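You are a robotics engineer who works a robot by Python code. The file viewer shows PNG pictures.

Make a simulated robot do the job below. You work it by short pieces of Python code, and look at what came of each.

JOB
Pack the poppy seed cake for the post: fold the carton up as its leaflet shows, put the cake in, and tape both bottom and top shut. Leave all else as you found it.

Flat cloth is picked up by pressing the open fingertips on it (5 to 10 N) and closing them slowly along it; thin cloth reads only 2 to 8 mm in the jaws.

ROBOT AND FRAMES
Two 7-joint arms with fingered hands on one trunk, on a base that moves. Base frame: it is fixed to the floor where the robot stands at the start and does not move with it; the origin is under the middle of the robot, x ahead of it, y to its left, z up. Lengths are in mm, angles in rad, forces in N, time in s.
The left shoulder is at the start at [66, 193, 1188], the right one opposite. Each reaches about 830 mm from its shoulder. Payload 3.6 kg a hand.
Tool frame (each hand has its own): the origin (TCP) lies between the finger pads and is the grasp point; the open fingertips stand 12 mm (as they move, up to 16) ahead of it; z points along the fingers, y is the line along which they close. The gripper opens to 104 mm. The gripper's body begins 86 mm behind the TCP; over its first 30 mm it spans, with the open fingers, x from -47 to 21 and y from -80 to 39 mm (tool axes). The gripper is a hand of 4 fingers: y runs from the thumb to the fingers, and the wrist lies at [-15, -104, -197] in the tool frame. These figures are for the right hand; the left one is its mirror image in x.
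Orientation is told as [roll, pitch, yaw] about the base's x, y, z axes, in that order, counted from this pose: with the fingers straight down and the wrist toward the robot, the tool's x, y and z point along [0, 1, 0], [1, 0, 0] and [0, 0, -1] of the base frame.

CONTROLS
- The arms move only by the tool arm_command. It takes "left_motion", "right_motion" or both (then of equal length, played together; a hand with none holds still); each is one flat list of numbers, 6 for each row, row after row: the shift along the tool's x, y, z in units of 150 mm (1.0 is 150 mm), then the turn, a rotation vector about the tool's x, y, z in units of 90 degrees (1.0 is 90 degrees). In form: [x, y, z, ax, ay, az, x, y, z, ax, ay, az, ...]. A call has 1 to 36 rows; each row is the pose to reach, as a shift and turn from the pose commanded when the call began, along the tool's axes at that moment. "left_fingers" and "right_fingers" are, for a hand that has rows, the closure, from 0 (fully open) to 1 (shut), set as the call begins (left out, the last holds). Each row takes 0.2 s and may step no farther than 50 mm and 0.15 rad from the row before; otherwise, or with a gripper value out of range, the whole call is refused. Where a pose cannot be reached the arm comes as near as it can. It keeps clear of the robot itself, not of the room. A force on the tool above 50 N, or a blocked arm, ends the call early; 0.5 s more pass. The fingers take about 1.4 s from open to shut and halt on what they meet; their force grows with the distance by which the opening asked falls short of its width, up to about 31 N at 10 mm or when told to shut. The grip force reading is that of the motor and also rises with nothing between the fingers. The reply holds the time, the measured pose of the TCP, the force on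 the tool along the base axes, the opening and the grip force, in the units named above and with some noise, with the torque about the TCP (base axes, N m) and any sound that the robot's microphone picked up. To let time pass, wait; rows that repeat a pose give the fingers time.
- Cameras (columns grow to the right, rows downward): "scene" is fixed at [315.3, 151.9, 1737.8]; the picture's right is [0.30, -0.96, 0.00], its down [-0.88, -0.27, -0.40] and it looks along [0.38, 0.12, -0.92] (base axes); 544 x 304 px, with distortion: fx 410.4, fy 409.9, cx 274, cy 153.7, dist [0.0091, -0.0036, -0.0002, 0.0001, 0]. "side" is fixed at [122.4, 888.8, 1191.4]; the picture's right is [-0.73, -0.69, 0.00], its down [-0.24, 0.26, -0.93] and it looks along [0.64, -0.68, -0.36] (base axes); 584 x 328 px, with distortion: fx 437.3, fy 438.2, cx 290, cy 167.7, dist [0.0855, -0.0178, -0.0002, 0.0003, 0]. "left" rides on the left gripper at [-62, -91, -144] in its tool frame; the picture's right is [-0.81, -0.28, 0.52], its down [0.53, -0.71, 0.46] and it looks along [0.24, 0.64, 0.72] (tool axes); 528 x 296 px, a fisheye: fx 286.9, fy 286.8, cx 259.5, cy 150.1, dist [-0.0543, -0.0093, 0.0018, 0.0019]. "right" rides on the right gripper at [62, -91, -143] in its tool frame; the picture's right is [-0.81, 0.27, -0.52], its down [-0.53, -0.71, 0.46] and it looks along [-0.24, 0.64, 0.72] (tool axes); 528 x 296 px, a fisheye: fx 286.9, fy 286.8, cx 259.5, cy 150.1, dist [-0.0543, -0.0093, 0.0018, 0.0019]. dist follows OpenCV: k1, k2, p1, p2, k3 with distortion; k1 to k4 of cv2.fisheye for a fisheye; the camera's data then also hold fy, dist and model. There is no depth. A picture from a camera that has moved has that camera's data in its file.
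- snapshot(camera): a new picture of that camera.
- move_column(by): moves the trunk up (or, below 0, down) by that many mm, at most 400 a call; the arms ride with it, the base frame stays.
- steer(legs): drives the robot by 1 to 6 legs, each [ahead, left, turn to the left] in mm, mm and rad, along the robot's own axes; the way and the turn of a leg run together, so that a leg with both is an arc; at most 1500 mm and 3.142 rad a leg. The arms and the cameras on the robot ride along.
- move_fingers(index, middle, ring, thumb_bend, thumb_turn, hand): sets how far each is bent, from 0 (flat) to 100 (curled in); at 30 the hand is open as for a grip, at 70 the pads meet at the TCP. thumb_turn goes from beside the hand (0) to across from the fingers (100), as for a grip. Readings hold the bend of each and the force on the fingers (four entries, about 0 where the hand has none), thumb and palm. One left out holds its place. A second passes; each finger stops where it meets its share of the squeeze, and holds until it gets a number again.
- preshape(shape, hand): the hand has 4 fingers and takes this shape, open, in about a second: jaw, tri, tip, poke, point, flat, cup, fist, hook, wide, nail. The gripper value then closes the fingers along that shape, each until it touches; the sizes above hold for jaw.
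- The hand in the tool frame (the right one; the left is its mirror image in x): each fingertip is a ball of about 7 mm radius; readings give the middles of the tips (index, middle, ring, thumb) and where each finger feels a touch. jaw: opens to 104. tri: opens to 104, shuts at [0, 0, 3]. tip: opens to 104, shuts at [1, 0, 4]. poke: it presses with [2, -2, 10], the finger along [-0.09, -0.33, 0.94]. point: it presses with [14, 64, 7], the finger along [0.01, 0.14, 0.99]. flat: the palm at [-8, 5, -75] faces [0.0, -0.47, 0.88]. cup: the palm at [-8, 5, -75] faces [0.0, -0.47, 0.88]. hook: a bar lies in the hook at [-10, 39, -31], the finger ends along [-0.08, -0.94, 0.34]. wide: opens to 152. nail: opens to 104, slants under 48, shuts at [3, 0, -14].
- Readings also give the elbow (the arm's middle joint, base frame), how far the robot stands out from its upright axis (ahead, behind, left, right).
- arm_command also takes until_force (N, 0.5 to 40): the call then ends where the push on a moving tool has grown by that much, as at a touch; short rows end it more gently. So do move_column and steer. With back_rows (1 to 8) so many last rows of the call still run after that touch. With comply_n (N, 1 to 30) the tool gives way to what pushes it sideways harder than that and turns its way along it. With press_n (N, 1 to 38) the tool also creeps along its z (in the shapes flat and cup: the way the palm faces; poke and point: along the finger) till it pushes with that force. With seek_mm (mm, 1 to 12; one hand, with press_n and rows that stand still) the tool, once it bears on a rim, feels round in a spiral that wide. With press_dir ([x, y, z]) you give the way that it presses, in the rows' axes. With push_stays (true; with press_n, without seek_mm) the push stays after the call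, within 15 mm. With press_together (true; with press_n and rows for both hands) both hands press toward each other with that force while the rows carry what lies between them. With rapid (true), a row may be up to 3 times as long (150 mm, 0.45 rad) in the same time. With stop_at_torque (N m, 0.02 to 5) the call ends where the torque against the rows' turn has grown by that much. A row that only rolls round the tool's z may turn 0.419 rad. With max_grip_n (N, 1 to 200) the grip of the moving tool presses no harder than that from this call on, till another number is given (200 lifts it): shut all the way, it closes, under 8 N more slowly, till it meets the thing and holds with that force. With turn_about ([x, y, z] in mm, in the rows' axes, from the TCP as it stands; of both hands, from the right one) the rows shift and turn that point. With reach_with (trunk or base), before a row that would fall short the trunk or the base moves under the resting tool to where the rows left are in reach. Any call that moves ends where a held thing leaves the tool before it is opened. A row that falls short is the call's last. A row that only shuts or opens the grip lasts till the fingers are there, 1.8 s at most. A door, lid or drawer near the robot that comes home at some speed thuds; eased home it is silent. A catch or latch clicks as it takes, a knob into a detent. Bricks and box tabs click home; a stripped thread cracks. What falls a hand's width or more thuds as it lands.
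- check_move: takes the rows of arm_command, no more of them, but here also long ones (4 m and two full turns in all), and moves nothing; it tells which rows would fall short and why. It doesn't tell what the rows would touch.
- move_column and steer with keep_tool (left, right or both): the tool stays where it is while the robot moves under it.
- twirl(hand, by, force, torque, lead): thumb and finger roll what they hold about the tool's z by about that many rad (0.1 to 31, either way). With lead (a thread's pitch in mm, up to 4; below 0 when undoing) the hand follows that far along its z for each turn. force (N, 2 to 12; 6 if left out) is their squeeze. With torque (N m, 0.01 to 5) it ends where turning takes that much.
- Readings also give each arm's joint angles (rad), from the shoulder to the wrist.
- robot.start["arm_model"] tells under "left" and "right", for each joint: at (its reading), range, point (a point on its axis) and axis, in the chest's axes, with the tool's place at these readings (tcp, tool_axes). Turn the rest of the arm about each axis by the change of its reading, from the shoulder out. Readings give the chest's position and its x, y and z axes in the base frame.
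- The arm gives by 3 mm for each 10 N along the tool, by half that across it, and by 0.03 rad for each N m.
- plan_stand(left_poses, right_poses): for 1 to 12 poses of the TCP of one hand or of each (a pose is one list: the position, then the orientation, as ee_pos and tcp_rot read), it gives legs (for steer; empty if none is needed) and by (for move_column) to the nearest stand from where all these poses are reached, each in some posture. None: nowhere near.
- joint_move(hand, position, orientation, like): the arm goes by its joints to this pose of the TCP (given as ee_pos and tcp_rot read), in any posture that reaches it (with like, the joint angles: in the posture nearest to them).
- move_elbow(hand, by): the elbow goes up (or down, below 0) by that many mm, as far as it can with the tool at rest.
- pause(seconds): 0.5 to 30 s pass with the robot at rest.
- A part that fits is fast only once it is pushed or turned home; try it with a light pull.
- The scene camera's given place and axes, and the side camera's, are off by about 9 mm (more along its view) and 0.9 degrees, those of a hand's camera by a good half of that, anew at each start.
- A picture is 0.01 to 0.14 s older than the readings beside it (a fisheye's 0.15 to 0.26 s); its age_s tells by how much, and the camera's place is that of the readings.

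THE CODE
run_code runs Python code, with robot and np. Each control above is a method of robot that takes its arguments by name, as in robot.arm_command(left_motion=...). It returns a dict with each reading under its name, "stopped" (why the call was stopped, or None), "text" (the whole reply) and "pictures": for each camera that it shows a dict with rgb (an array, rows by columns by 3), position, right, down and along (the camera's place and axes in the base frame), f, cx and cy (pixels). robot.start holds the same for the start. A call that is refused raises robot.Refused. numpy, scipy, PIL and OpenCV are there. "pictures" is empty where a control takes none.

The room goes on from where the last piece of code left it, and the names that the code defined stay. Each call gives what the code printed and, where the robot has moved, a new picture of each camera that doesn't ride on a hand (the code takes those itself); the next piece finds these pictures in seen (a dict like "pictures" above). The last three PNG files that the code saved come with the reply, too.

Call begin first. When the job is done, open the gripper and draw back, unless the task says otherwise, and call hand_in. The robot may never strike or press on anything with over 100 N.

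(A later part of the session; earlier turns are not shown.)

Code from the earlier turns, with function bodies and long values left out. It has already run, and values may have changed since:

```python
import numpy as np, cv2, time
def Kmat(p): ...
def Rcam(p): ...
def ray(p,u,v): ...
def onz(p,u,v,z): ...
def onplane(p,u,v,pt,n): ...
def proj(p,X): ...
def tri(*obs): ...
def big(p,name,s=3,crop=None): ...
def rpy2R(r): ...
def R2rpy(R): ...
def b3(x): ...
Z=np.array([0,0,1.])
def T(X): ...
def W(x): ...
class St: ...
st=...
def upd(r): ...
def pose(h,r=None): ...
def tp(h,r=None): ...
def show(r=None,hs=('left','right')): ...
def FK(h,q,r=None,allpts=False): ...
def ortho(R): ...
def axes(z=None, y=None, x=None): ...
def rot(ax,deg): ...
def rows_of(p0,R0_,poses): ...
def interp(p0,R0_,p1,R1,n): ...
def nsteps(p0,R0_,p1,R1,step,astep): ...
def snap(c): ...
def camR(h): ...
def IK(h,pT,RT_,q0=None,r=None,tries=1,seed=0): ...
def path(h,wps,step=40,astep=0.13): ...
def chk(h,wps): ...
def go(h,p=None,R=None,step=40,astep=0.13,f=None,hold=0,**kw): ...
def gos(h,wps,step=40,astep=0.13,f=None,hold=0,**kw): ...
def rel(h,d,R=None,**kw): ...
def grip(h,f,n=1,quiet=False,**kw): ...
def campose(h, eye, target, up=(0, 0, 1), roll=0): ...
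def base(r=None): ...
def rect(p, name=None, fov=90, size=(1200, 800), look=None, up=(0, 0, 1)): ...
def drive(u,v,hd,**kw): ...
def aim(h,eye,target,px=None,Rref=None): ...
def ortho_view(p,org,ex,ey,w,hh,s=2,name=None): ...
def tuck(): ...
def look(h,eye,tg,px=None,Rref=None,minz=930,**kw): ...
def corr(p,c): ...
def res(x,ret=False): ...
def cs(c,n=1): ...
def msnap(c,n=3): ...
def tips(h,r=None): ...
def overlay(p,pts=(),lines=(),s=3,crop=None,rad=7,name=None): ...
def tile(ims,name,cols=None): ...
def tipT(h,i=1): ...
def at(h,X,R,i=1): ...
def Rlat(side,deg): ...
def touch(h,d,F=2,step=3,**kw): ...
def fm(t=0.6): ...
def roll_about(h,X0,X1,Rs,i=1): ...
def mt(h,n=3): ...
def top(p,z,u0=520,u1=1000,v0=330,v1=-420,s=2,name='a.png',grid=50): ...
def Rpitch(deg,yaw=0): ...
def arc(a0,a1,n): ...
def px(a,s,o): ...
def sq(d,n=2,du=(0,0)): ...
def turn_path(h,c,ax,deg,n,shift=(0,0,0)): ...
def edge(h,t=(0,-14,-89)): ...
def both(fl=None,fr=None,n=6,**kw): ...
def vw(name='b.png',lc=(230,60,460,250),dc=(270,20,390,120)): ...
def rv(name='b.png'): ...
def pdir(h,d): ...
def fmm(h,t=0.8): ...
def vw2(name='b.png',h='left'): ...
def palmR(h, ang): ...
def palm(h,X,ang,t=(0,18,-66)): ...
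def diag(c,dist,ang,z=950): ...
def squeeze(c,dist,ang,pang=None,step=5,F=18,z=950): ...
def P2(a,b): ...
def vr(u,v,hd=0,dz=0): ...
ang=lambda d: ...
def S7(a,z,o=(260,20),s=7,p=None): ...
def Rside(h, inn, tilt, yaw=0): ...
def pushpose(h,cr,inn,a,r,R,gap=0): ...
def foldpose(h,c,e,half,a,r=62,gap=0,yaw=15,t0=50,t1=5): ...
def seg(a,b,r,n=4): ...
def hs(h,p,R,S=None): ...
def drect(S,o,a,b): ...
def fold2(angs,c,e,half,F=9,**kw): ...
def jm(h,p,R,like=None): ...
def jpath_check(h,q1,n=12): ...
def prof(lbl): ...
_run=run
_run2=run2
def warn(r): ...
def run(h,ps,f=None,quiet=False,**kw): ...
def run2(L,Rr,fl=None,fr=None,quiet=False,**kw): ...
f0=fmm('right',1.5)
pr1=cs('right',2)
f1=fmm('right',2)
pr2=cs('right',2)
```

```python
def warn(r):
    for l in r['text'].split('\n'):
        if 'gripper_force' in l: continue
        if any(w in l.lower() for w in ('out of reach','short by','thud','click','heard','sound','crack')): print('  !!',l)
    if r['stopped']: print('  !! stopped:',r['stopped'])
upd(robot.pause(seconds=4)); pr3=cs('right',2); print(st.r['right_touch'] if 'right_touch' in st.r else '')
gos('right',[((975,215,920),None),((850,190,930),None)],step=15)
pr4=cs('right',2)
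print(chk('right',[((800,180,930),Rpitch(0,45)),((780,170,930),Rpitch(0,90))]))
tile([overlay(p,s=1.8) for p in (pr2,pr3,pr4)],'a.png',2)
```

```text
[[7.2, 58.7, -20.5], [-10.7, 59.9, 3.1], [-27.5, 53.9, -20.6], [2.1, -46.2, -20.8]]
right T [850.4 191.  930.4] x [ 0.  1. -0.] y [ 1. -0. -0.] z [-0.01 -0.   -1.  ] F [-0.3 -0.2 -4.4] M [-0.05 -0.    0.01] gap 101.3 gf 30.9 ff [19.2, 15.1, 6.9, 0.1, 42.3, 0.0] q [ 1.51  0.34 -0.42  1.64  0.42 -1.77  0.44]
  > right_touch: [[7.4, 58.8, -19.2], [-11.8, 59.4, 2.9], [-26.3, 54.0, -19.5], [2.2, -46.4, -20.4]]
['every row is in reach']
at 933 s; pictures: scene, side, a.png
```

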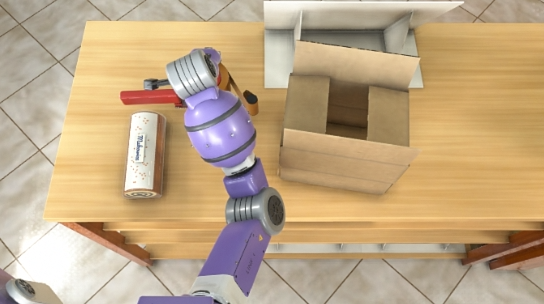

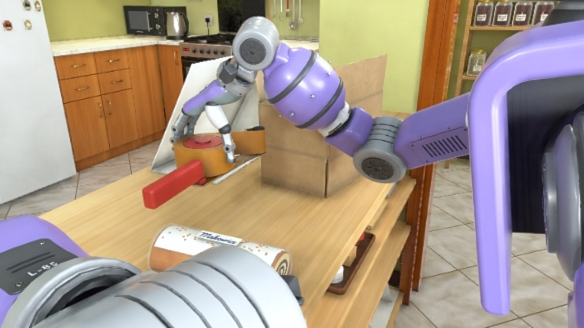

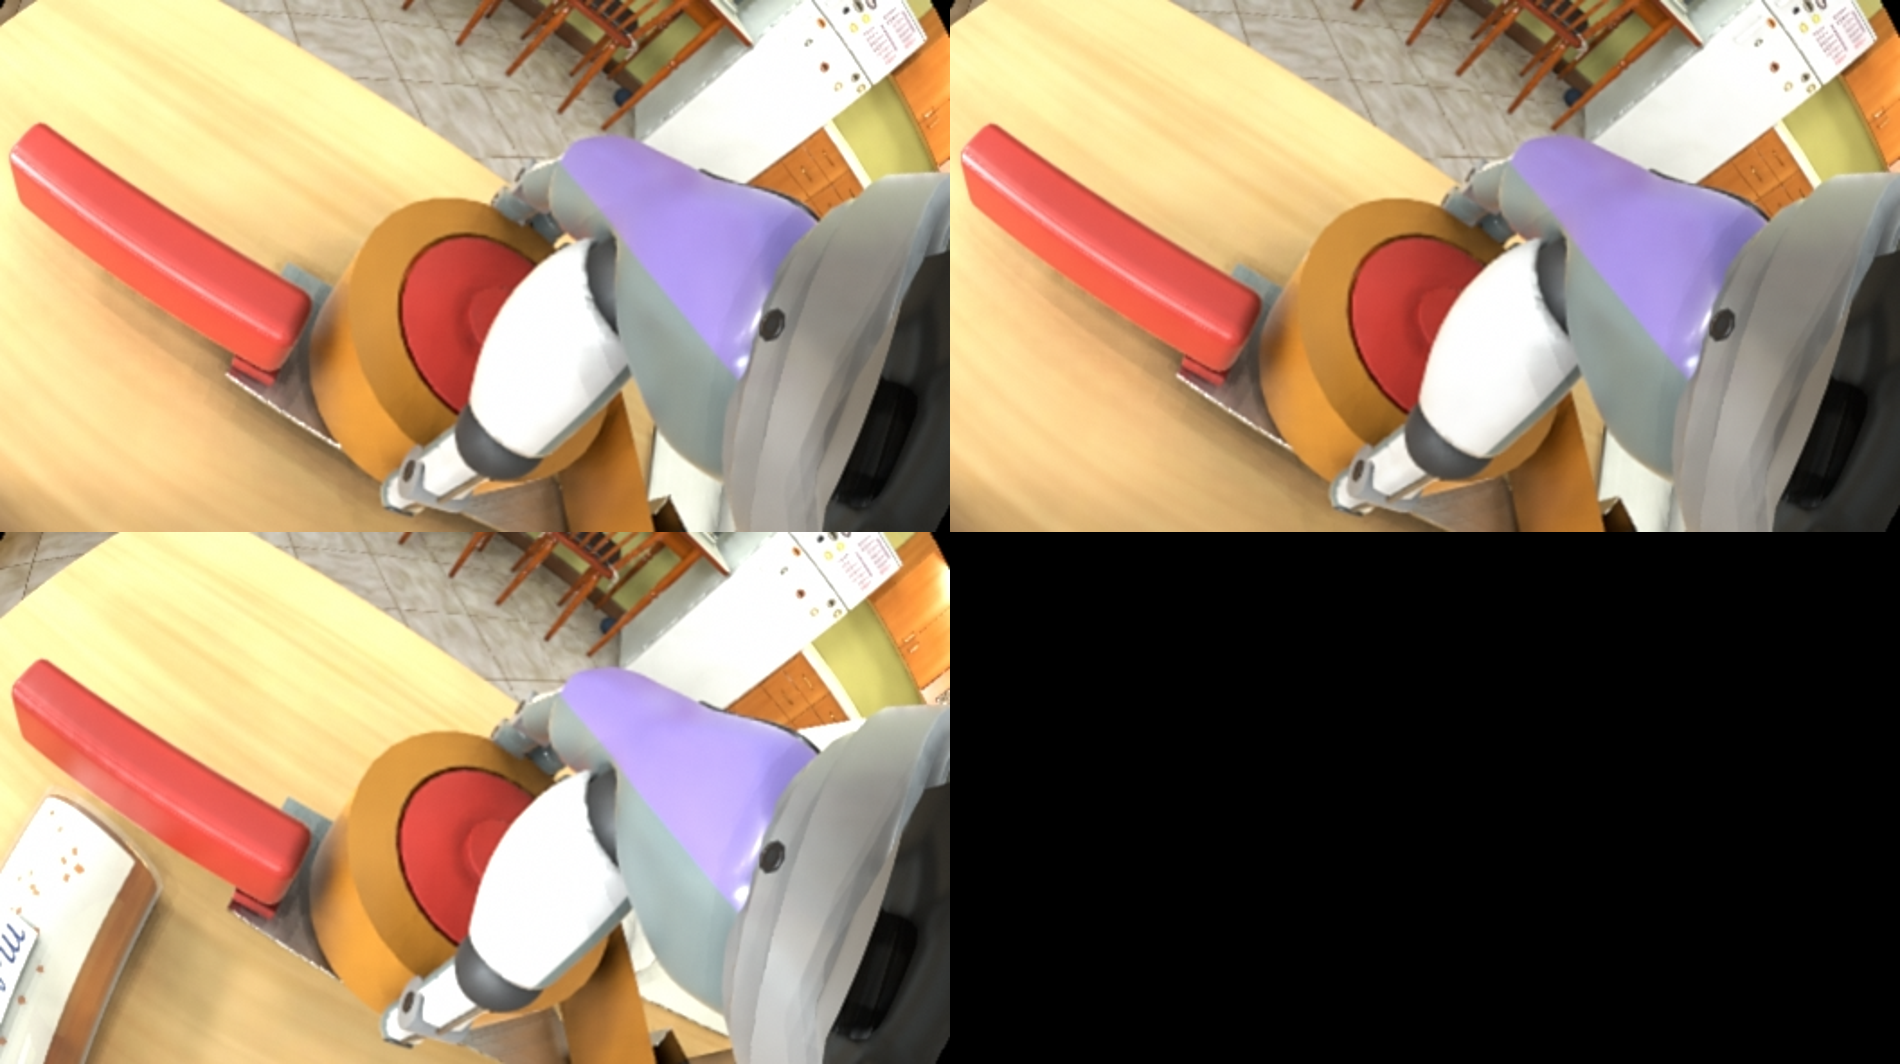

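```python
r=upd(robot.move_column(by=190)); warn(r); drive(100,350,0); show()
go('right',(740,170,1130),Rpitch(0,90),astep=0.1,step=15)
print(T(st.r['right_elbow']),st.r['stands out'])
for u,v in ((60,-170),(20,-150),(100,-120)):
    r=vr(u,v,0,0); q=st.r['right_joint angles']
    for P in ((626,-365,1130),(626,-365,833)):
        e,q=IK('right',P,Rpitch(0,90),q0=q,r=r)[0]; print(u,v,e,q.round(2),T(FK('right',q,r,True)[2][3]).round(0))
```

```text
base (array([ 99.227, 351.262]), -0.0047000000000000375) None
left T [ 545.4  666.8 1168.5] x [0.19 0.98 0.03] y [ 0.79 -0.17  0.59] z [ 0.59 -0.09 -0.81] F [-0.2 -0.4 -0.1] M [-0.02 -0.02  0.02] gap 99.1 gf 0.0 ff [0.1, 0.1, 0.0, 0.1, 0.0, 0.1] q [ 0.11  0.81  0.44  2.33  0.89 -1.    0.14]
right T [ 736.1  191.3 1120.7] x [0. 1. 0.] y [ 1. -0. -0.] z [-0.  0. -1.] F [-0.7  0.4 -3.7] M [-0.04 -0.02 -0.01] gap 101.1 gf 30.8 ff [19.2, 15.2, 7.1, 0.1, 42.5, 0.0] q [ 1.23  0.22 -0.38  1.29  0.34 -1.59  0.3 ]
  > right_touch: [[6.9, 58.7, -18.7], [-10.8, 60.0, 4.2], [-27.3, 54.1, -20.2], [1.7, -45.1, -21.3]]
right T [ 738.8  175.9 1126.4] x [-0.93  0.37  0.  ] y [ 0.37  0.93 -0.  ] z [-0. -0. -1.] F [-0.   0.3 -4.7] M [-0.01 -0.04  0.02] gap 101.1 gf 31.2 ff [18.9, 15.3, 7.2, 0.0, 42.0, 0.1] q [ 1.74  0.17 -0.37  0.16  1.   -1.51 -1.28]
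  > right_touch: [[6.9, 58.7, -18.7], [-11.3, 59.4, 3.2], [-26.8, 53.7, -20.2], [1.9, -46.7, -20.5]]
  > right hand out of reach, approached as far as the arm can: row 13 (row 13: the arm is stretched; short by 2.0 mm and 0.087 rad)
[ 429.87   119.934 1313.8  ] [699.0, 260.0, 501.0, 356.0]
60 -170 19.9 [ 1.79  0.2  -0.37  0.05  1.01 -1.81 -1.66] [ 387. -412. 1331.]
60 -170 19.0 [ 1.22  0.2  -0.31  0.19  1.04 -1.31 -1.91] [ 358. -414. 1163.]
20 -150 8.3 [ 1.73  0.26 -0.49  0.19  1.15 -1.75 -1.62] [ 346. -407. 1313.]
20 -150 46.0 [ 1.25  0.23 -0.46  0.19  1.18 -1.22 -1.92] [ 320. -398. 1168.]
100 -120 38.4 [ 1.78  0.3  -0.38  0.05  1.02 -1.93 -1.73] [ 421. -392. 1329.]
100 -120 2.5 [ 1.2   0.3  -0.29  0.19  1.07 -1.41 -1.99] [ 389. -393. 1159.]
at 941 s; pictures: scene, side
```

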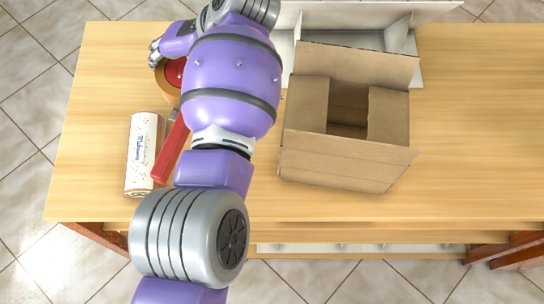

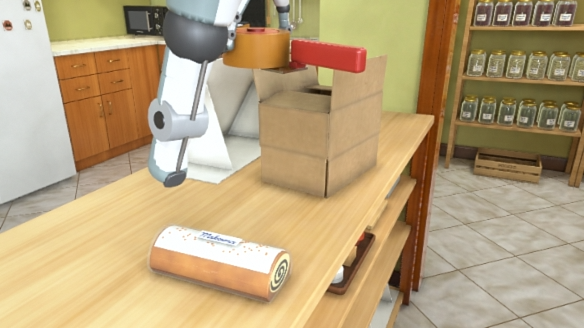

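```python
gos('right',[((640,175,1135),None),((630,175,1135),Rpitch(0,90))],astep=0.1,step=15)
drive(160,350,0); drive(160,-185,0); show(hs=('right',)); print(T(st.r['right_elbow']),st.r['stands out'])
pr4=cs('right',2); overlay(pr4,s=2.5,name='a.png')
```

```text
right T [ 629.2  174.  1134.9] x [-1. -0. -0.] y [-0.  1.  0.] z [-0.  0. -1.] F [-0.1  0.9 -4.1] M [-0.01 -0.04  0.01] gap 101.1 gf 30.6 ff [18.6, 15.3, 7.1, 0.0, 41.8, 0.0] q [ 1.36  0.5  -0.56  1.15  1.48 -1.82 -1.07]
  > right_touch: [[6.4, 59.4, -18.6], [-11.0, 60.2, 3.3], [-27.3, 53.7, -19.6], [2.2, -46.7, -21.5]]
base (array([161.414, 352.665]), 0.0022999999999999687) None
base (array([ 163.447, -188.456]), 0.0032999999999999696) None
right T [ 690.8 -363.5 1134.9] x [-1.   -0.01 -0.  ] y [-0.01  1.   -0.  ] z [ 0. -0. -1.] F [-0.5  0.1 -3.7] M [ 0.   -0.06  0.01] gap 100.9 gf 31.2 ff [18.7, 15.9, 6.9, 0.0, 42.2, 0.0] q [ 1.36  0.5  -0.56  1.15  1.48 -1.82 -1.07]
  > right_touch: [[7.3, 59.7, -19.2], [-10.4, 59.6, 2.3], [-26.5, 54.0, -20.5], [1.6, -45.8, -21.5]]
[ 444.404 -517.574 1213.4  ] [594.0, 260.0, 501.0, 405.0]
at 951 s; pictures: scene, side, a.png
```

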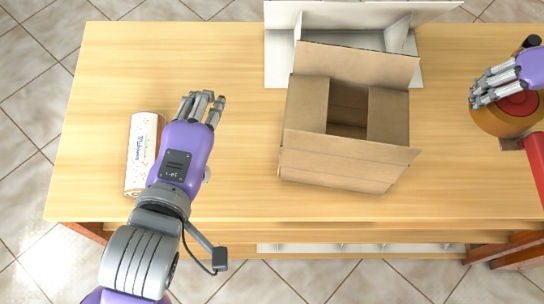

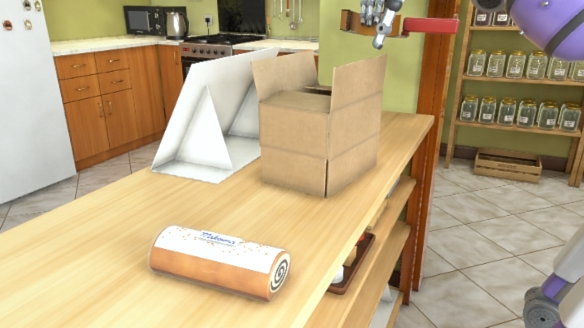

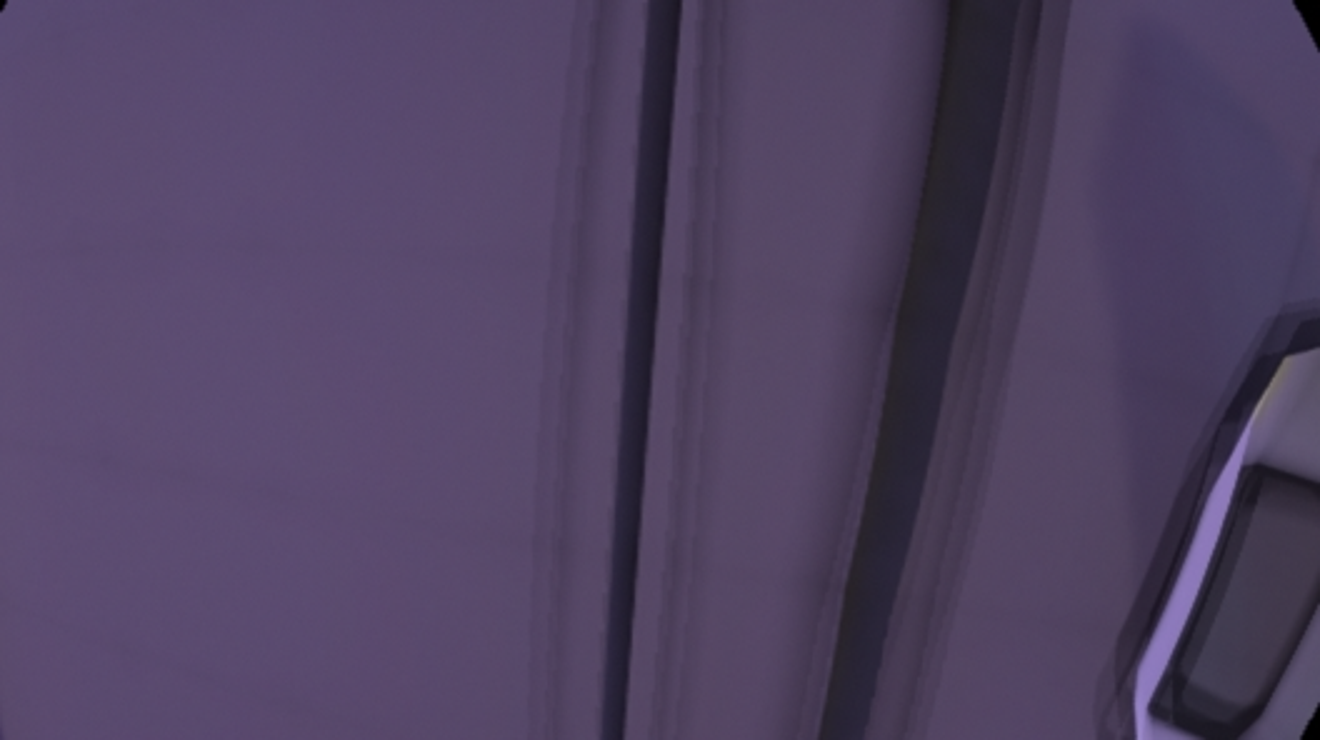

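```python
go('right',(691,-370,1000),Rpitch(0,90),step=20,quiet=True)
r=upd(robot.move_column(by=-100)); warn(r)
go('right',(623,-370,855),Rpitch(0,90),step=15); print(T(st.r['right_elbow']))
p1=cs('scene',2); pr4=cs('right',2)
tile([top(p1,800,500,800,-200,-520,2.5,None,grid=20),overlay(pr4,s=1.8)],'a.png')
```

```text
right T [ 621.5 -370.4  852.8] x [-1. -0. -0.] y [-0.  1.  0.] z [ 0.  0. -1.] F [ 0.   0.8 -3.6] M [ 0.04 -0.04 -0.01] gap 100.8 gf 31.3 ff [18.4, 15.6, 7.3, 0.0, 42.2, 0.0] q [ 0.95  0.64 -0.35  1.69  1.37 -1.63 -1.07]
  > right_touch: [[7.2, 59.2, -19.7], [-10.8, 59.8, 3.5], [-25.8, 54.8, -0.5], [1.0, -45.7, -21.5]]
[ 371.856 -558.269  974.6  ]
at 956 s; pictures: scene, side, a.png
```

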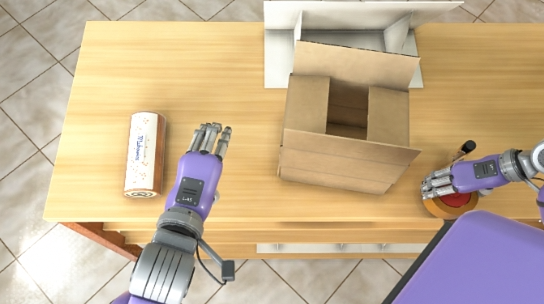

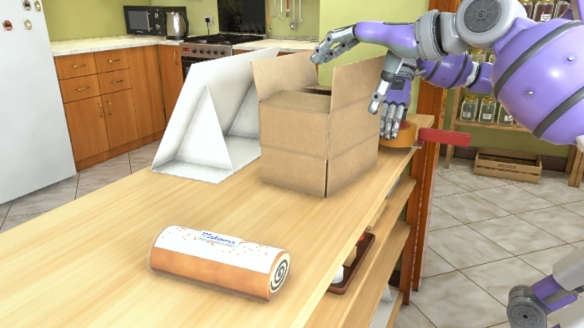

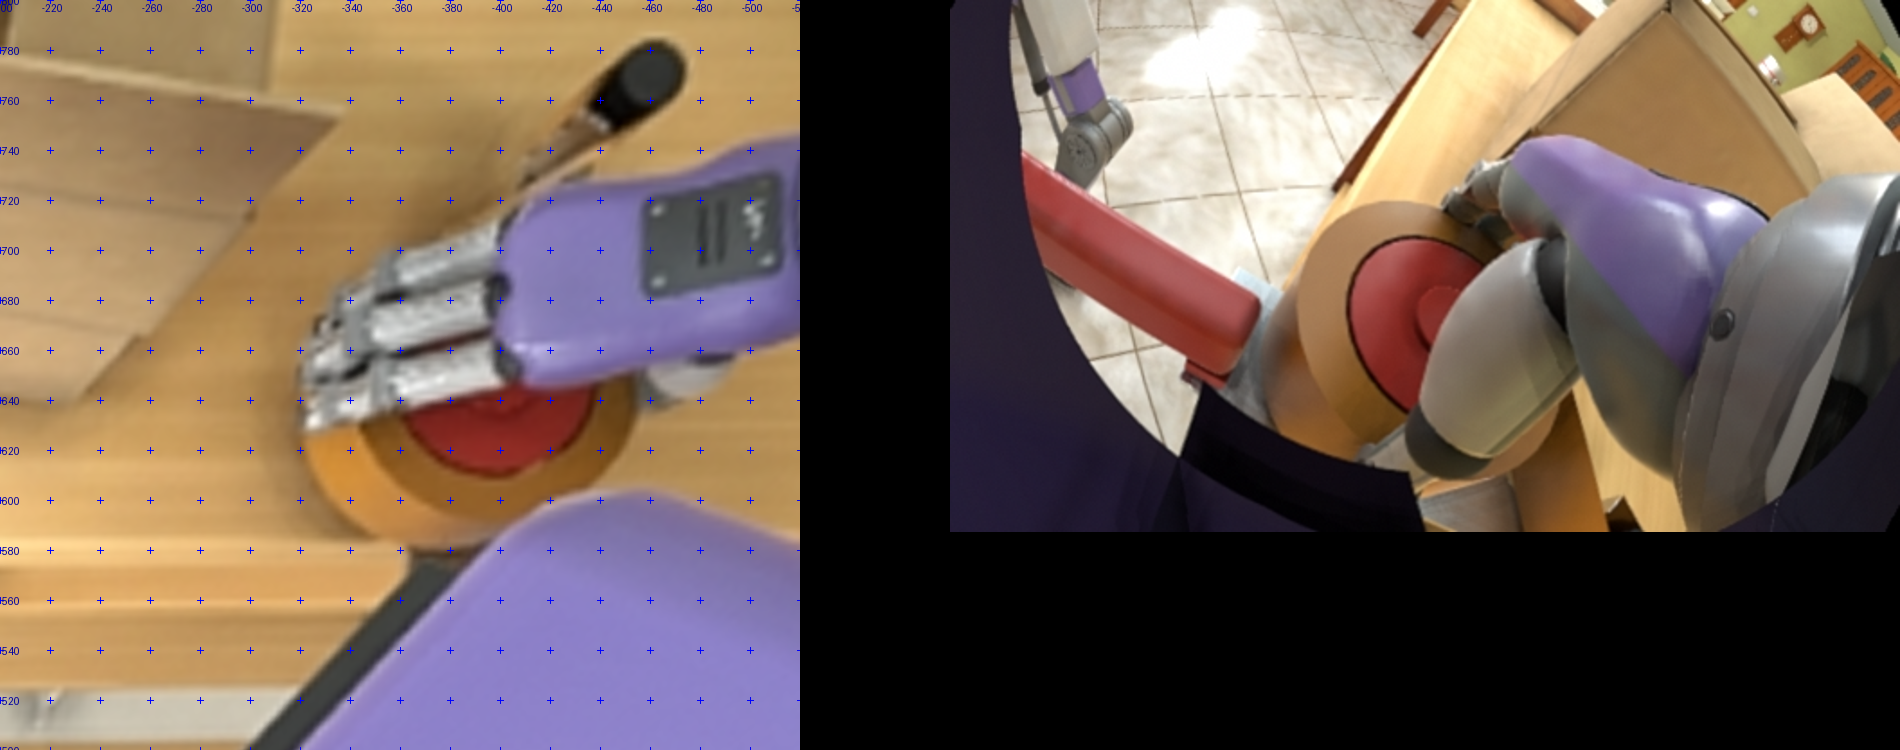

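```python
go('right',(627,-370,848),Rpitch(0,90),step=5,quiet=True)
r=touch('right',(0,0,-22),F=5,step=2); print(fmm('right'))
pa=cs('right',2)
for f in (0.3,0.15): grip('right',f,n=5)
pb=cs('right',2)
tile([overlay(p,s=1.8) for p in (pa,pb)],'a.png')
```

```text
right T [ 627.3 -370.1  833.8] x [-1.  0.  0.] y [0. 1. 0.] z [-0.    0.01 -1.  ] F [ 0.6  0.6 -1.7] M [0.05 0.05 0.01] gap 100.7 gf 30.8 ff [19.0, 16.1, 7.3, 0.1, 42.4, 0.1] q [ 0.95  0.62 -0.37  1.62  1.35 -1.6  -1.12]
STOPPED: stopped in row 10 (right hand): the force on the tool changed by as much as was asked; the commanded pose now lies on the row's line, as far along as the tool got
  > right_touch: [[6.7, 59.2, -18.5], [-10.4, 60.2, 3.1], [-27.2, 54.5, -19.8], [2.6, -45.6, -20.5]]
(array([ 0.8,  1. , -1.8]), array([0.06, 0.07, 0.  ]), [19.1, 16.1, 7.1, 0.1, 42.2, 0.1])
right T [ 627.7 -371.2  834.5] x [-1. -0.  0.] y [-0.  1.  0.] z [-0.  0. -1.] F [-0.6 -1.5 -0.3] M [-0.03  0.01  0.03] gap 102.9 gf 16.5 ff [15.7, 12.4, 0.2, 0.1, 29.3, 0.1] q [ 0.94  0.62 -0.37  1.63  1.35 -1.6  -1.12]
  > right_touch: [[6.8, 59.9, -19.0], [-11.0, 61.5, 2.0], -, [1.7, -45.1, -18.7]]
right T [ 627.8 -370.8  834.3] x [-1.  0.  0.] y [0. 1. 0.] z [-0.  0. -1.] F [ 0.2  1.1 -0.6] M [ 0.01  0.05 -0.02] gap 130.7 gf 0.1 ff [0.3, 0.0, 0.1, 0.1, 0.1, 0.0] q [ 0.94  0.62 -0.37  1.63  1.35 -1.6  -1.12]
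at 965 s; pictures: scene, side, a.png
```

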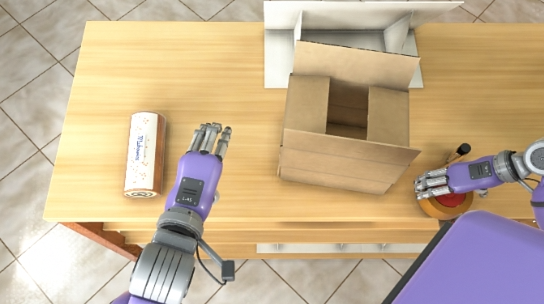

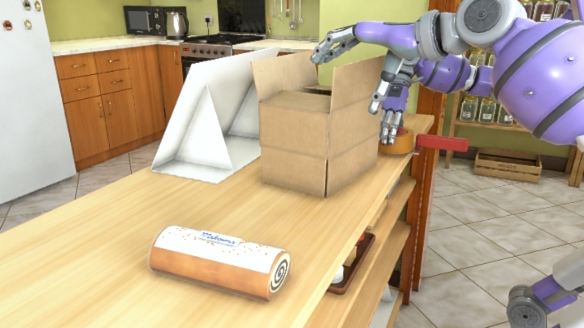

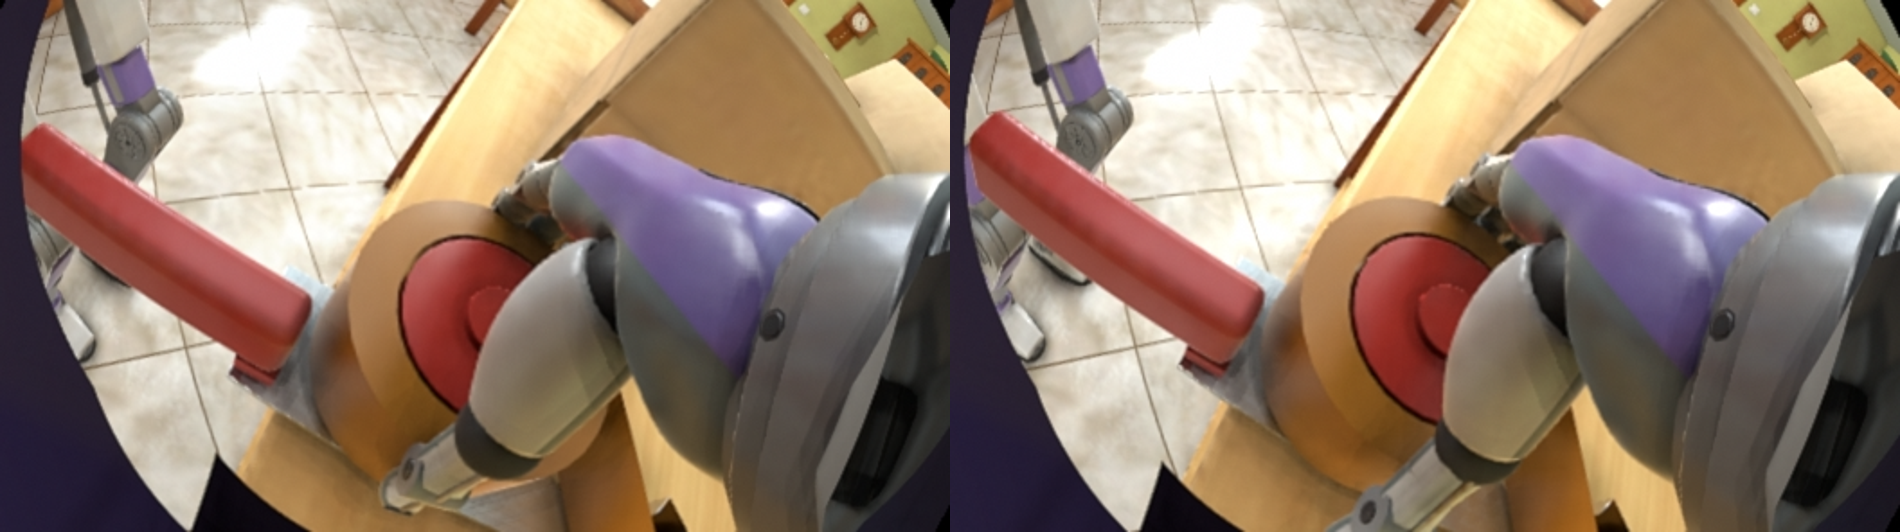

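```python
rel('right',(0,0,110),step=15,quiet=True); upd(robot.preshape(shape='fist',hand='right'))
GV=[]
for eye,tg in (((735,-415,1010),(735,-415,830)),((640,-400,1030),(680,-400,830))):
    p,R=aim('right',eye,tg,Rref=Rpitch(35,40)); print(p.round(),R[:,2].round(2),chk('right',[(p,R)]),hs('right',p,R)[:,2].min())
```

```text
[ 801. -470.  851.] [-0.26 -0.44 -0.86] ['every row is in reach'] 843.4822907762288
[ 731. -461.  886.] [-0.13 -0.42 -0.9 ] ['every row is in reach'] 878.584214179448
at 969 s; pictures: scene, side
```

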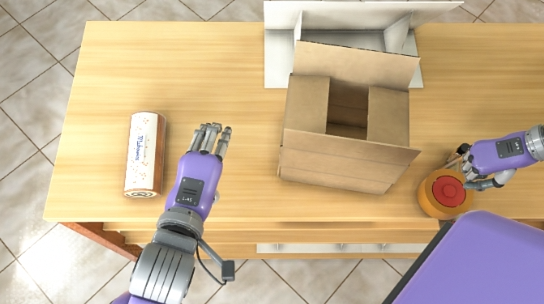

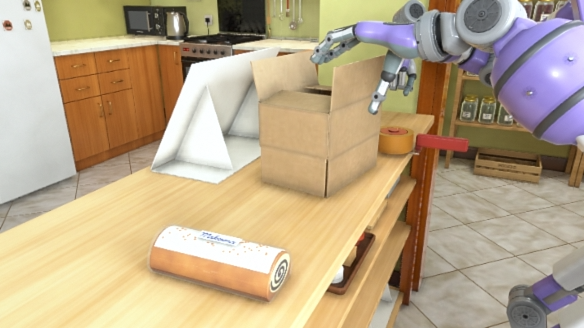

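```python
GV=[]
for eye,tg in (((640,-420,1050),(680,-400,830)),((730,-440,1030),(730,-415,830))):
    p,R=aim('right',eye,tg,px=(130,215),Rref=Rpitch(0,70)); S=hs('right',p,R); print(p.round(),R[:,2].round(2),chk('right',[(p,R)]),(S[:,2]-S[:,3]).min(),(S[:,1]+S[:,3]).max())
    if (S[:,2]-S[:,3]).min()>865 or (p[1]<-400 and p[0]>760):
        go('right',p,R,quiet=True); GV.append(cs('right',3))
tile([overlay(p,s=3.5) for p in GV],'a.png',1)
```

```text
[ 746. -387.  907.] [ 0.09 -0.19 -0.98] ['every row is in reach'] 893.5963566946733 -323.9324678027316
[ 808. -399.  872.] [-0.07 -0.16 -0.98] ['every row is in reach'] 858.8419229597075 -337.48393786555374
at 970 s; pictures: scene, side, a.png
```

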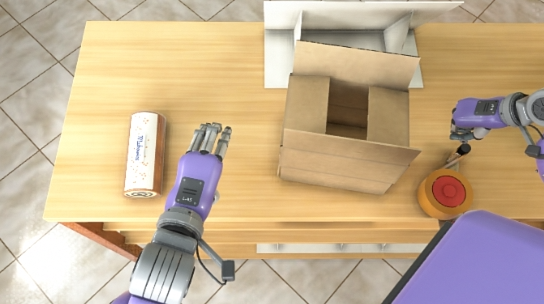

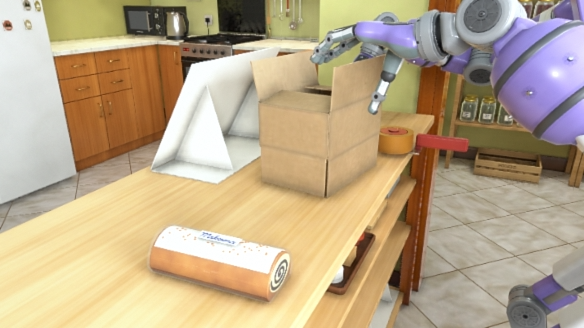

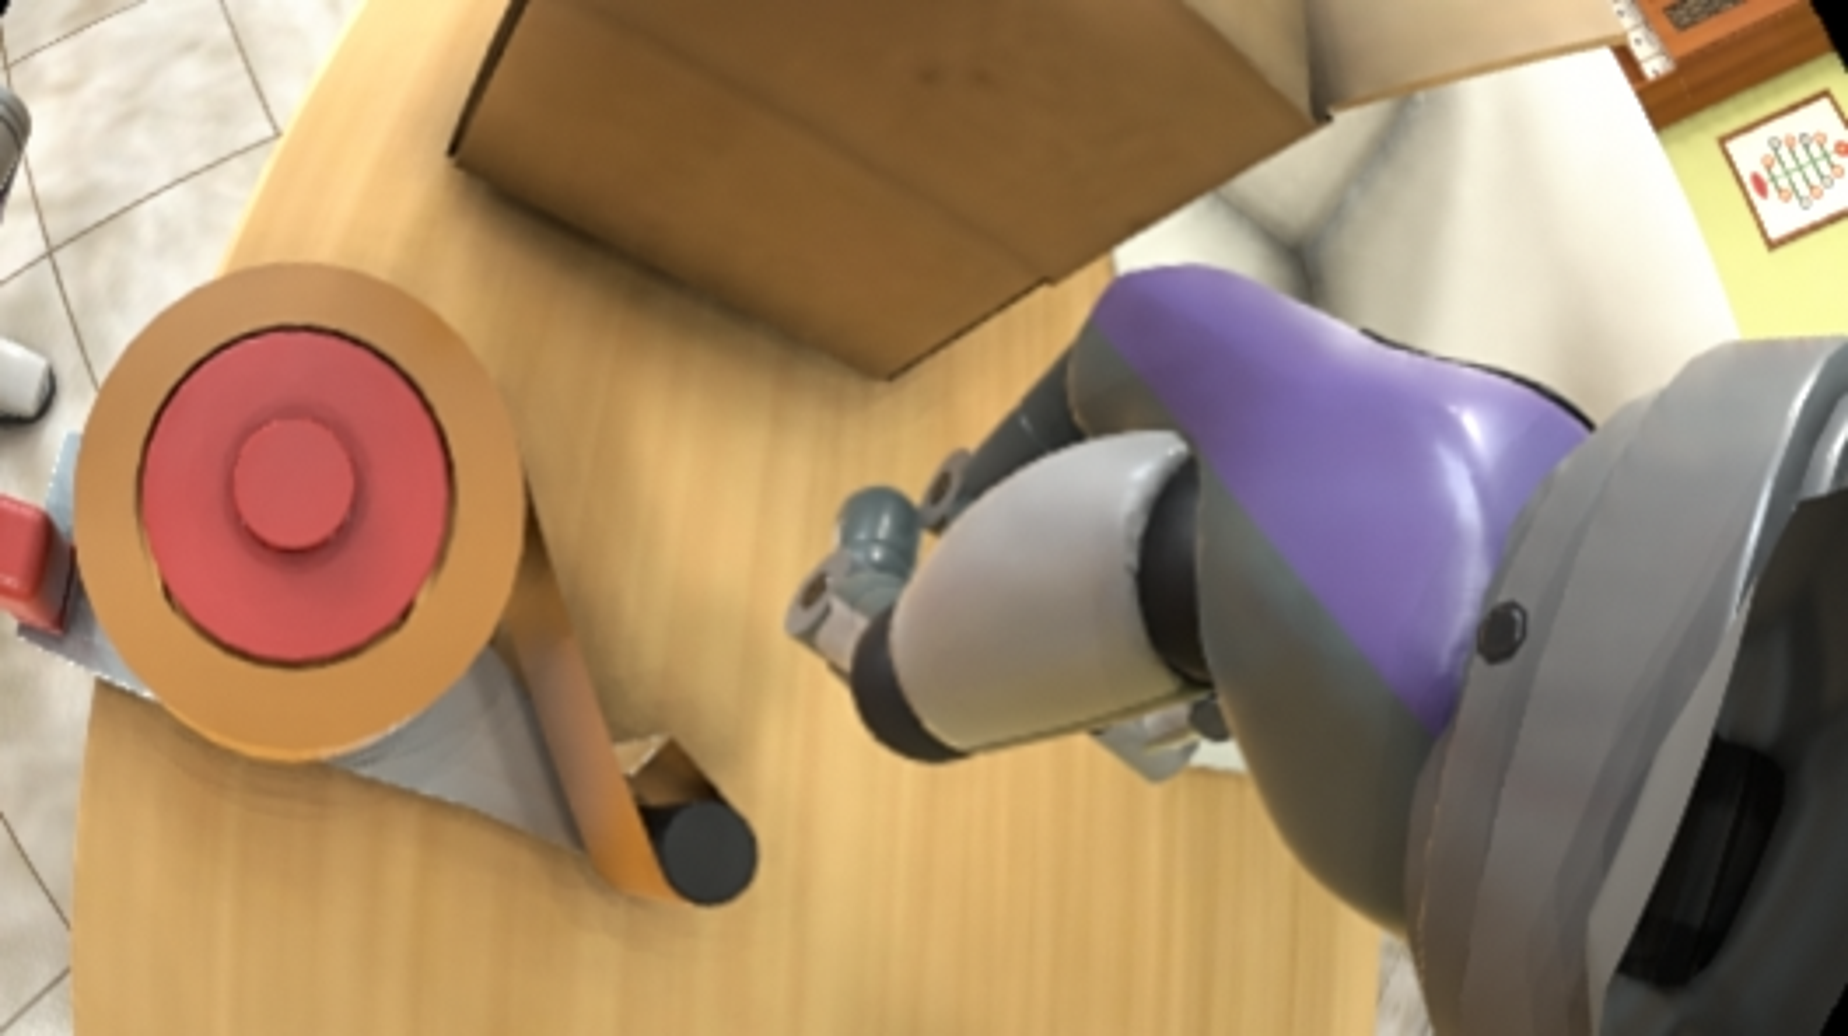

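```python
p,R=aim('right',(735,-425,1055),(730,-415,830),px=(130,240),Rref=Rpitch(0,70)); S=hs('right',p,R); print(p.round(),(S[:,2]-S[:,3]).min(),chk('right',[(p,R)]))
go('right',p,R,quiet=True); GV.append(cs('right',3))
tile([top(p,z,560,780,-300,-460,4,None,grid=10) for p,z in ((GV[0],855),(GV[1],855),(GV[0],803))],'a.png',3)
print([T(p['position']) for p in GV])
```

```text
[ 808. -383.  895.] 880.4671113670865 ['every row is in reach']
[array([ 643.729, -424.297, 1060.313]), array([ 737.857, -429.577, 1063.68 ])]
at 971 s; pictures: scene, side, a.png
```

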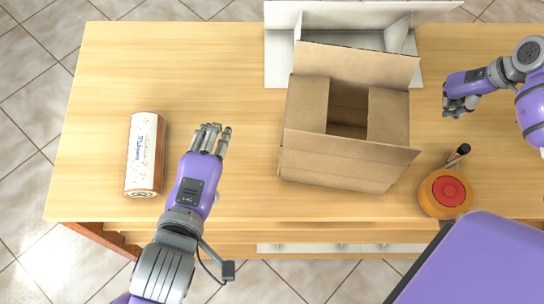

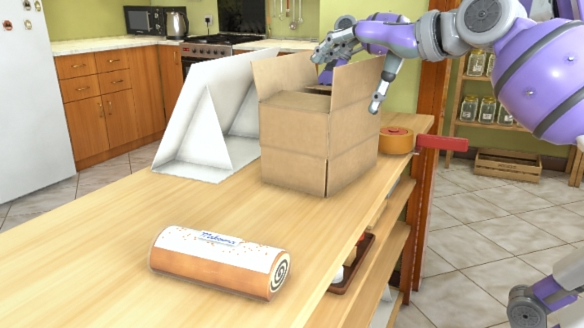

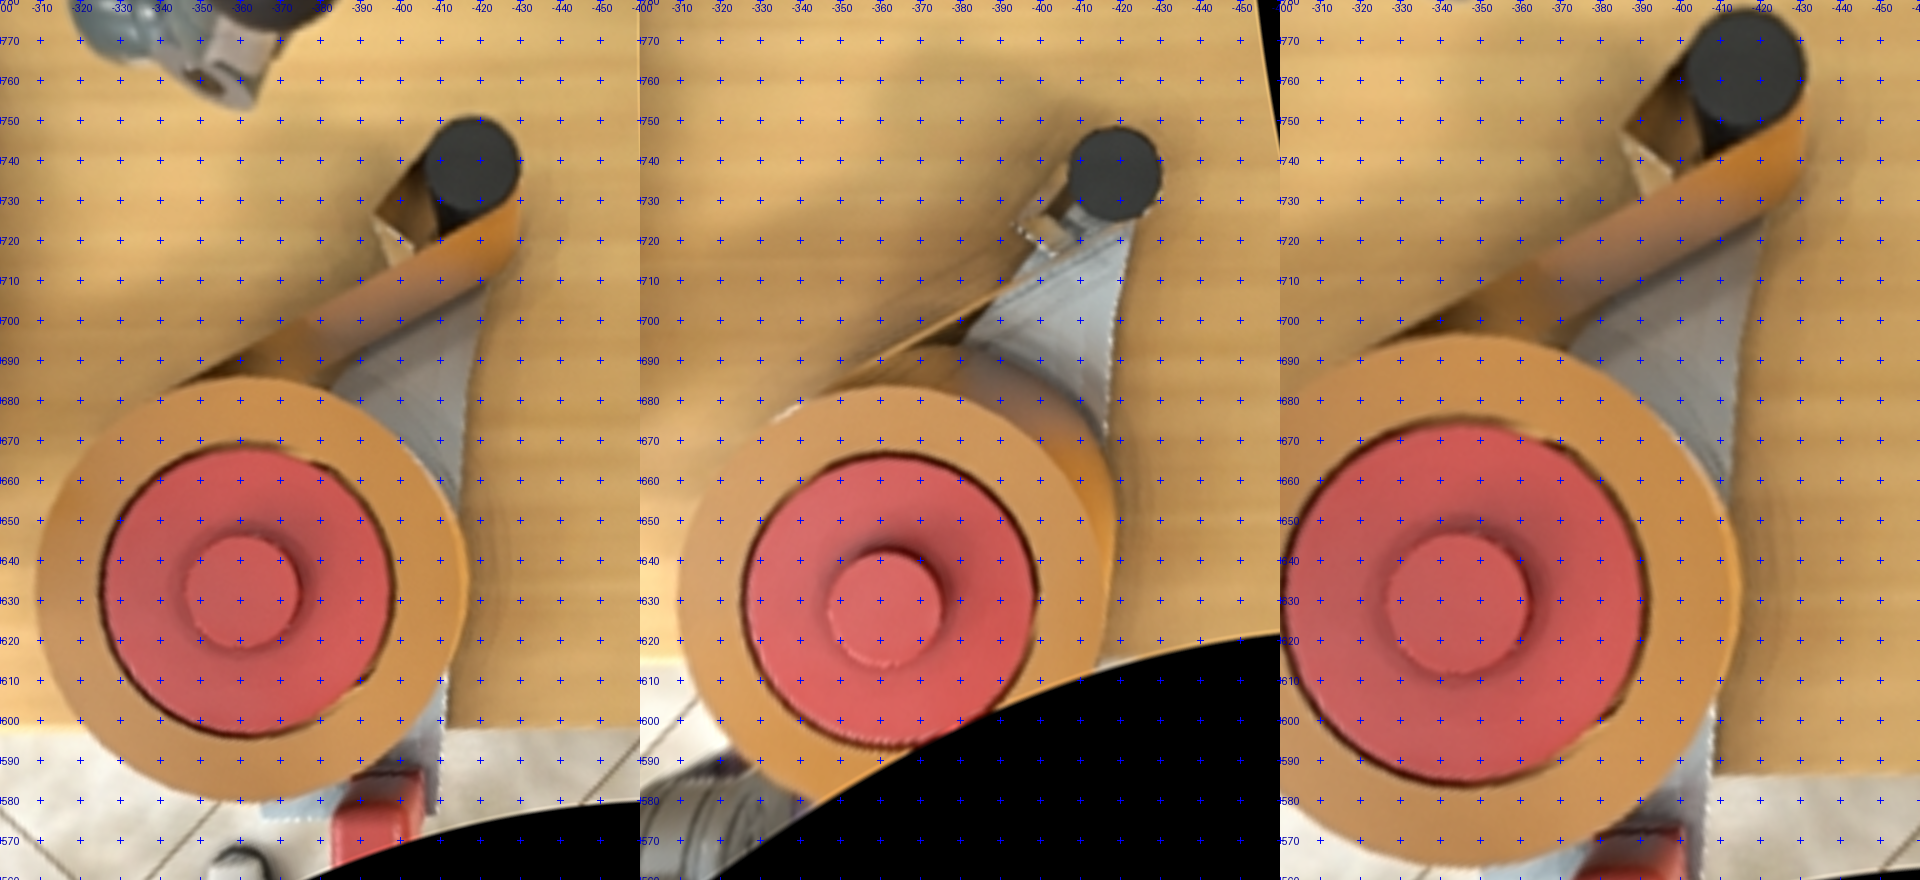

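```python
gos('right',[((790,-400,1000),None),((660,-400,1090),Rpitch(20,40))],quiet=True)
upd(robot.preshape(shape='jaw',hand='right')); r=upd(robot.move_column(by=70)); 
go('left',(640,190,1150),Rpitch(45,-25),quiet=True)
go('right',(640,-330,1150),Rpitch(20,20),quiet=True)
drive(110,-40,0); show(); print(T(st.r['right_elbow']),T(st.r['left_elbow']),T(st.r['chest position']))
```

```text
base (array([105.987, -38.403]), 0.00029999999999996696) None
left T [ 587.4  337.  1151.8] x [0.42 0.91 0.  ] y [ 0.64 -0.3   0.71] z [ 0.64 -0.3  -0.71] F [ 0.4 -0.1 -0.1] M [-0.03  0.02  0.01] gap 99.1 gf 0.1 ff [0.1, 0.0, 0.0, 0.0, 0.0, 0.0] q [ 0.08  0.99  0.57  1.94  1.75 -0.7  -0.58]
right T [ 584.9 -183.5 1149.7] x [-0.34  0.94 -0.  ] y [0.88 0.32 0.34] z [ 0.32  0.11 -0.94] F [1.3 0.1 1. ] M [-0.01  0.   -0.02] gap 98.5 gf 0.1 ff [0.0, 0.0, 0.1, 0.0, 0.1, 0.0] q [ 1.03  0.77 -0.4   2.33  0.78 -1.5   0.57]
[ 318.49  -438.997 1111.4  ] [ 137.82   425.686 1105.6  ] [ 126.828  -39.714 1271.5  ]
at 981 s; pictures: scene, side
```

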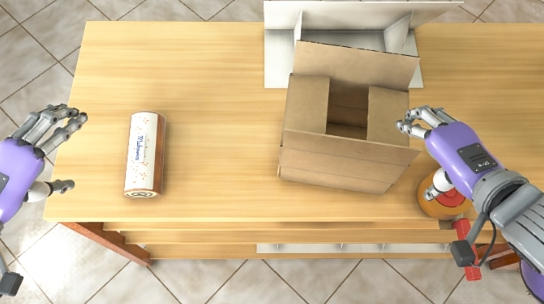

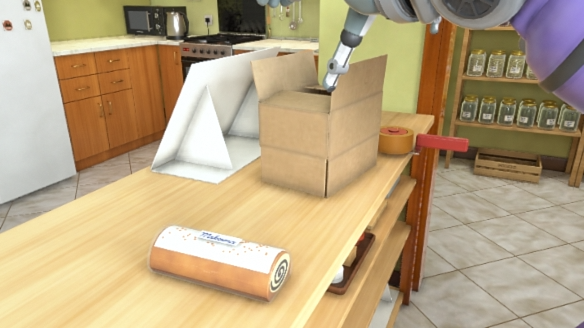

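```python
A_,B_,C_,D_=[S7(a,985) for a in ((217,380),(150,880),(1040,1018),(1038,497))]
n1,n2=S7((172,763),1072.5),S7((1135,908),1072.5); cc=(A_+B_+C_+D_)/4
print(cc,ang(A_-B_),ang(B_-C_),n1,n2,(B_+C_)/2)
yw=ang(B_-C_)-90; pm=((n1+n2)/2+(B_+C_)/2)/2; pm[2]=1022; pm+=rot(Z,yw)@np.array([0,3,0])
def carry(c0,c1,dy,n):
    p,R=tp('right'); c0=np.r_[c0[:2],0.]; c1=np.r_[c1[:2],0.]
    return turn_path('right',c0,Z,dy,n,c1-c0)
gos('right',[(pm+[-10,0,100],Rpitch(0,yw))],f=0.45,quiet=True); go('right',pm,Rpitch(0,yw),step=12,until_force=3,quiet=True)
grip('right',1,n=7,max_grip_n=18)
rel('right',(0,0,2),quiet=True)
ps=carry(cc,(735,-20),50,22); print(chk('right',[ps[-1]])); run('right',ps)
p1=cs('scene',2); top(p1,985,560,960,300,-300,2,'a.png')
```

```text
[ 743.679 -117.338  985.   ] -6.976797434874976 81.11206746444961 [ 672.192   13.747 1072.5  ] [ 635.306 -226.116 1072.5  ] [ 659.578 -107.232  985.   ]
right T [ 658.6 -103.8 1021.9] x [ 0.15  0.99 -0.  ] y [ 0.99 -0.15 -0.  ] z [-0. -0. -1.] F [0.6 0.3 0.2] M [-0.04 -0.03  0.04] gap 0.0 gf 18.3 ff [11.6, 3.1, 3.4, 0.0, 18.4, 0.1] q [ 1.21  0.33 -0.84  1.75  0.36 -1.75  0.96]
  > right_touch: [[7.7, -2.0, 4.8], [-10.8, -2.4, 3.6], [-26.9, -3.7, 0.9], [0.8, -5.7, 3.3]]
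['every row is in reach']
right T [ 670.9  -76.8 1023. ] x [-0.66  0.75 -0.  ] y [0.75 0.66 0.01] z [ 0.01  0.   -1.  ] F [-0.  -0.7 -0.6] M [ 0.02 -0.01 -0.01] gap 0.0 gf 18.0 ff [13.9, 2.3, 2.2, 0.0, 18.4, 0.1] q [ 1.27  0.41 -0.8   1.58  0.9  -1.36  0.09]
  > right_touch: [[7.3, -1.2, 3.9], [-9.8, -3.2, 3.1], [-26.8, -5.1, -0.3], [-1.4, -6.1, 3.2]]
at 996 s; pictures: scene, side, a.png
```

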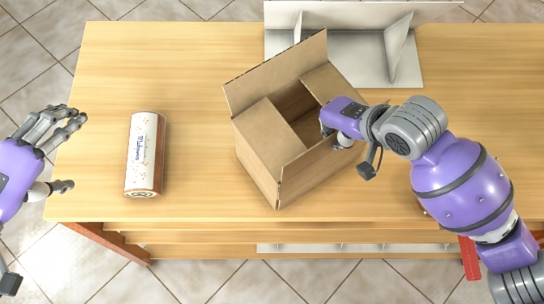

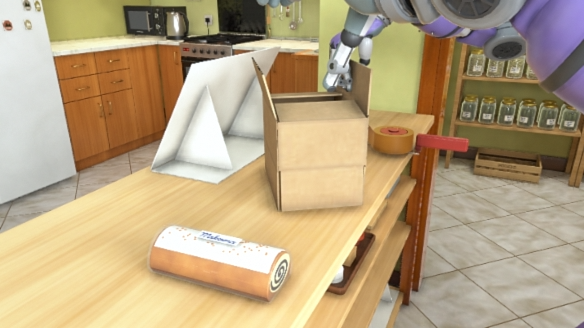

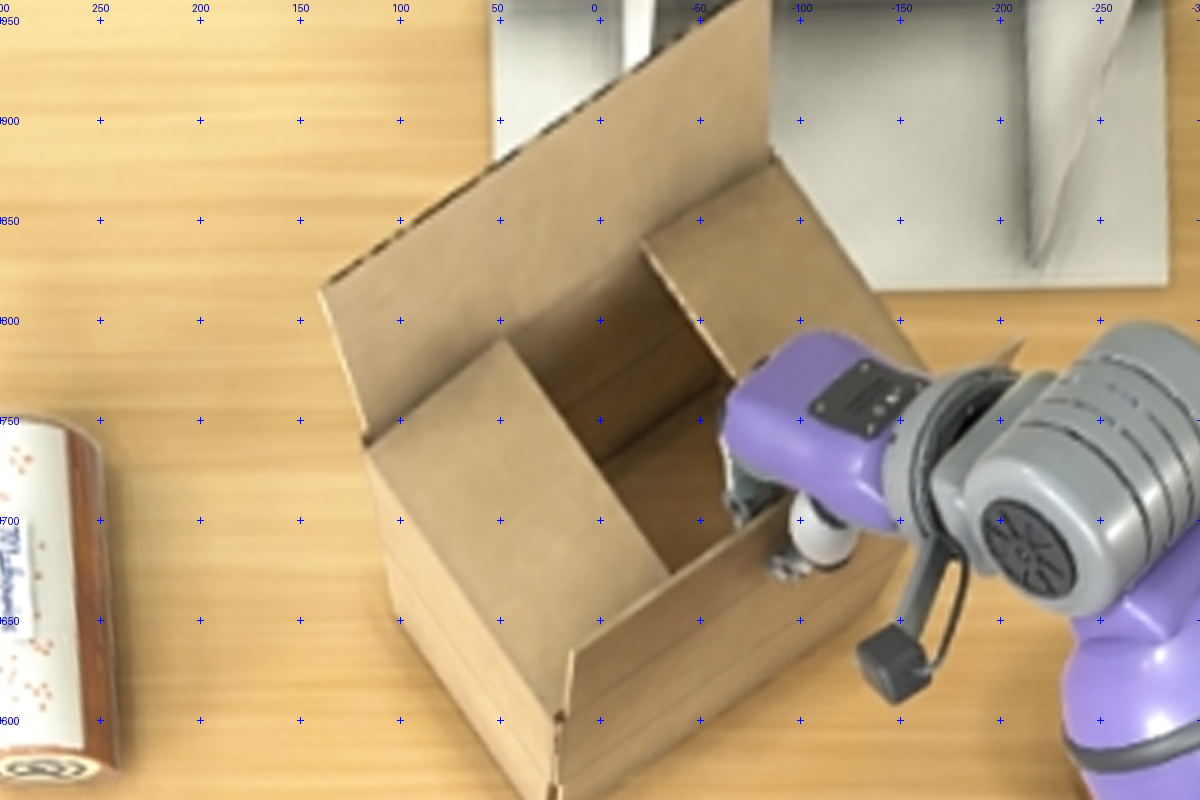

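```python
ps=carry((742,-33),(738,110),55,26); print(chk('right',[ps[-1]]))
drive(150,20,0,keep_tool='right'); show(hs=('right',))
ps=carry((742,-33),(738,110),55,26); c_=chk('right',[ps[-1]]); print(c_)
if 'every' in c_[0]: run('right',ps)
p1=cs('scene',2); top(p1,985,560,960,350,-250,2,'a.png')
```

```text
['right hand would fall short: row 1 (row 1: the arm is stretched; short by 21.0 mm and 0.157 rad; the last pose is in reach with the trunk moved by -100.0 mm; with reach_with the robot looks for a place from which the rows are in reach)']
base (array([150.638,  18.03 ]), 0.0032999999999999696) None
right T [ 671.2  -76.8 1023.1] x [-0.66  0.75  0.  ] y [0.75 0.66 0.01] z [ 0.01  0.   -1.  ] F [ 0.9  0.5 -1.2] M [-0.   -0.01 -0.1 ] gap 0.0 gf 17.6 ff [14.8, 2.4, 2.2, 0.0, 19.3, 0.0] q [ 1.16  0.62 -0.73  1.83  0.99 -1.37  0.11]
  > right_touch: [[6.7, -2.1, 3.8], [-11.7, -3.1, 3.0], [-27.2, -4.7, -0.2], [-1.2, -6.6, 3.0]]
['every row is in reach']
right T [ 732.8   26.9 1022.7] x [-0.99 -0.11 -0.  ] y [-0.11  0.99  0.  ] z [ 0.  0. -1.] F [ 0.  -0.2 -0.8] M [ 0.04 -0.04  0.  ] gap 0.0 gf 17.8 ff [13.1, 3.3, 2.1, 0.0, 18.4, 0.0] q [ 1.55  0.1  -0.83  0.76  1.43 -1.52 -1.18]
  > right_touch: [[6.4, 0.0, 4.3], [-9.6, -3.2, 3.7], [-27.0, -5.3, -0.3], [-0.7, -4.3, 2.8]]
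at 1004 s; pictures: scene, side, a.png
```

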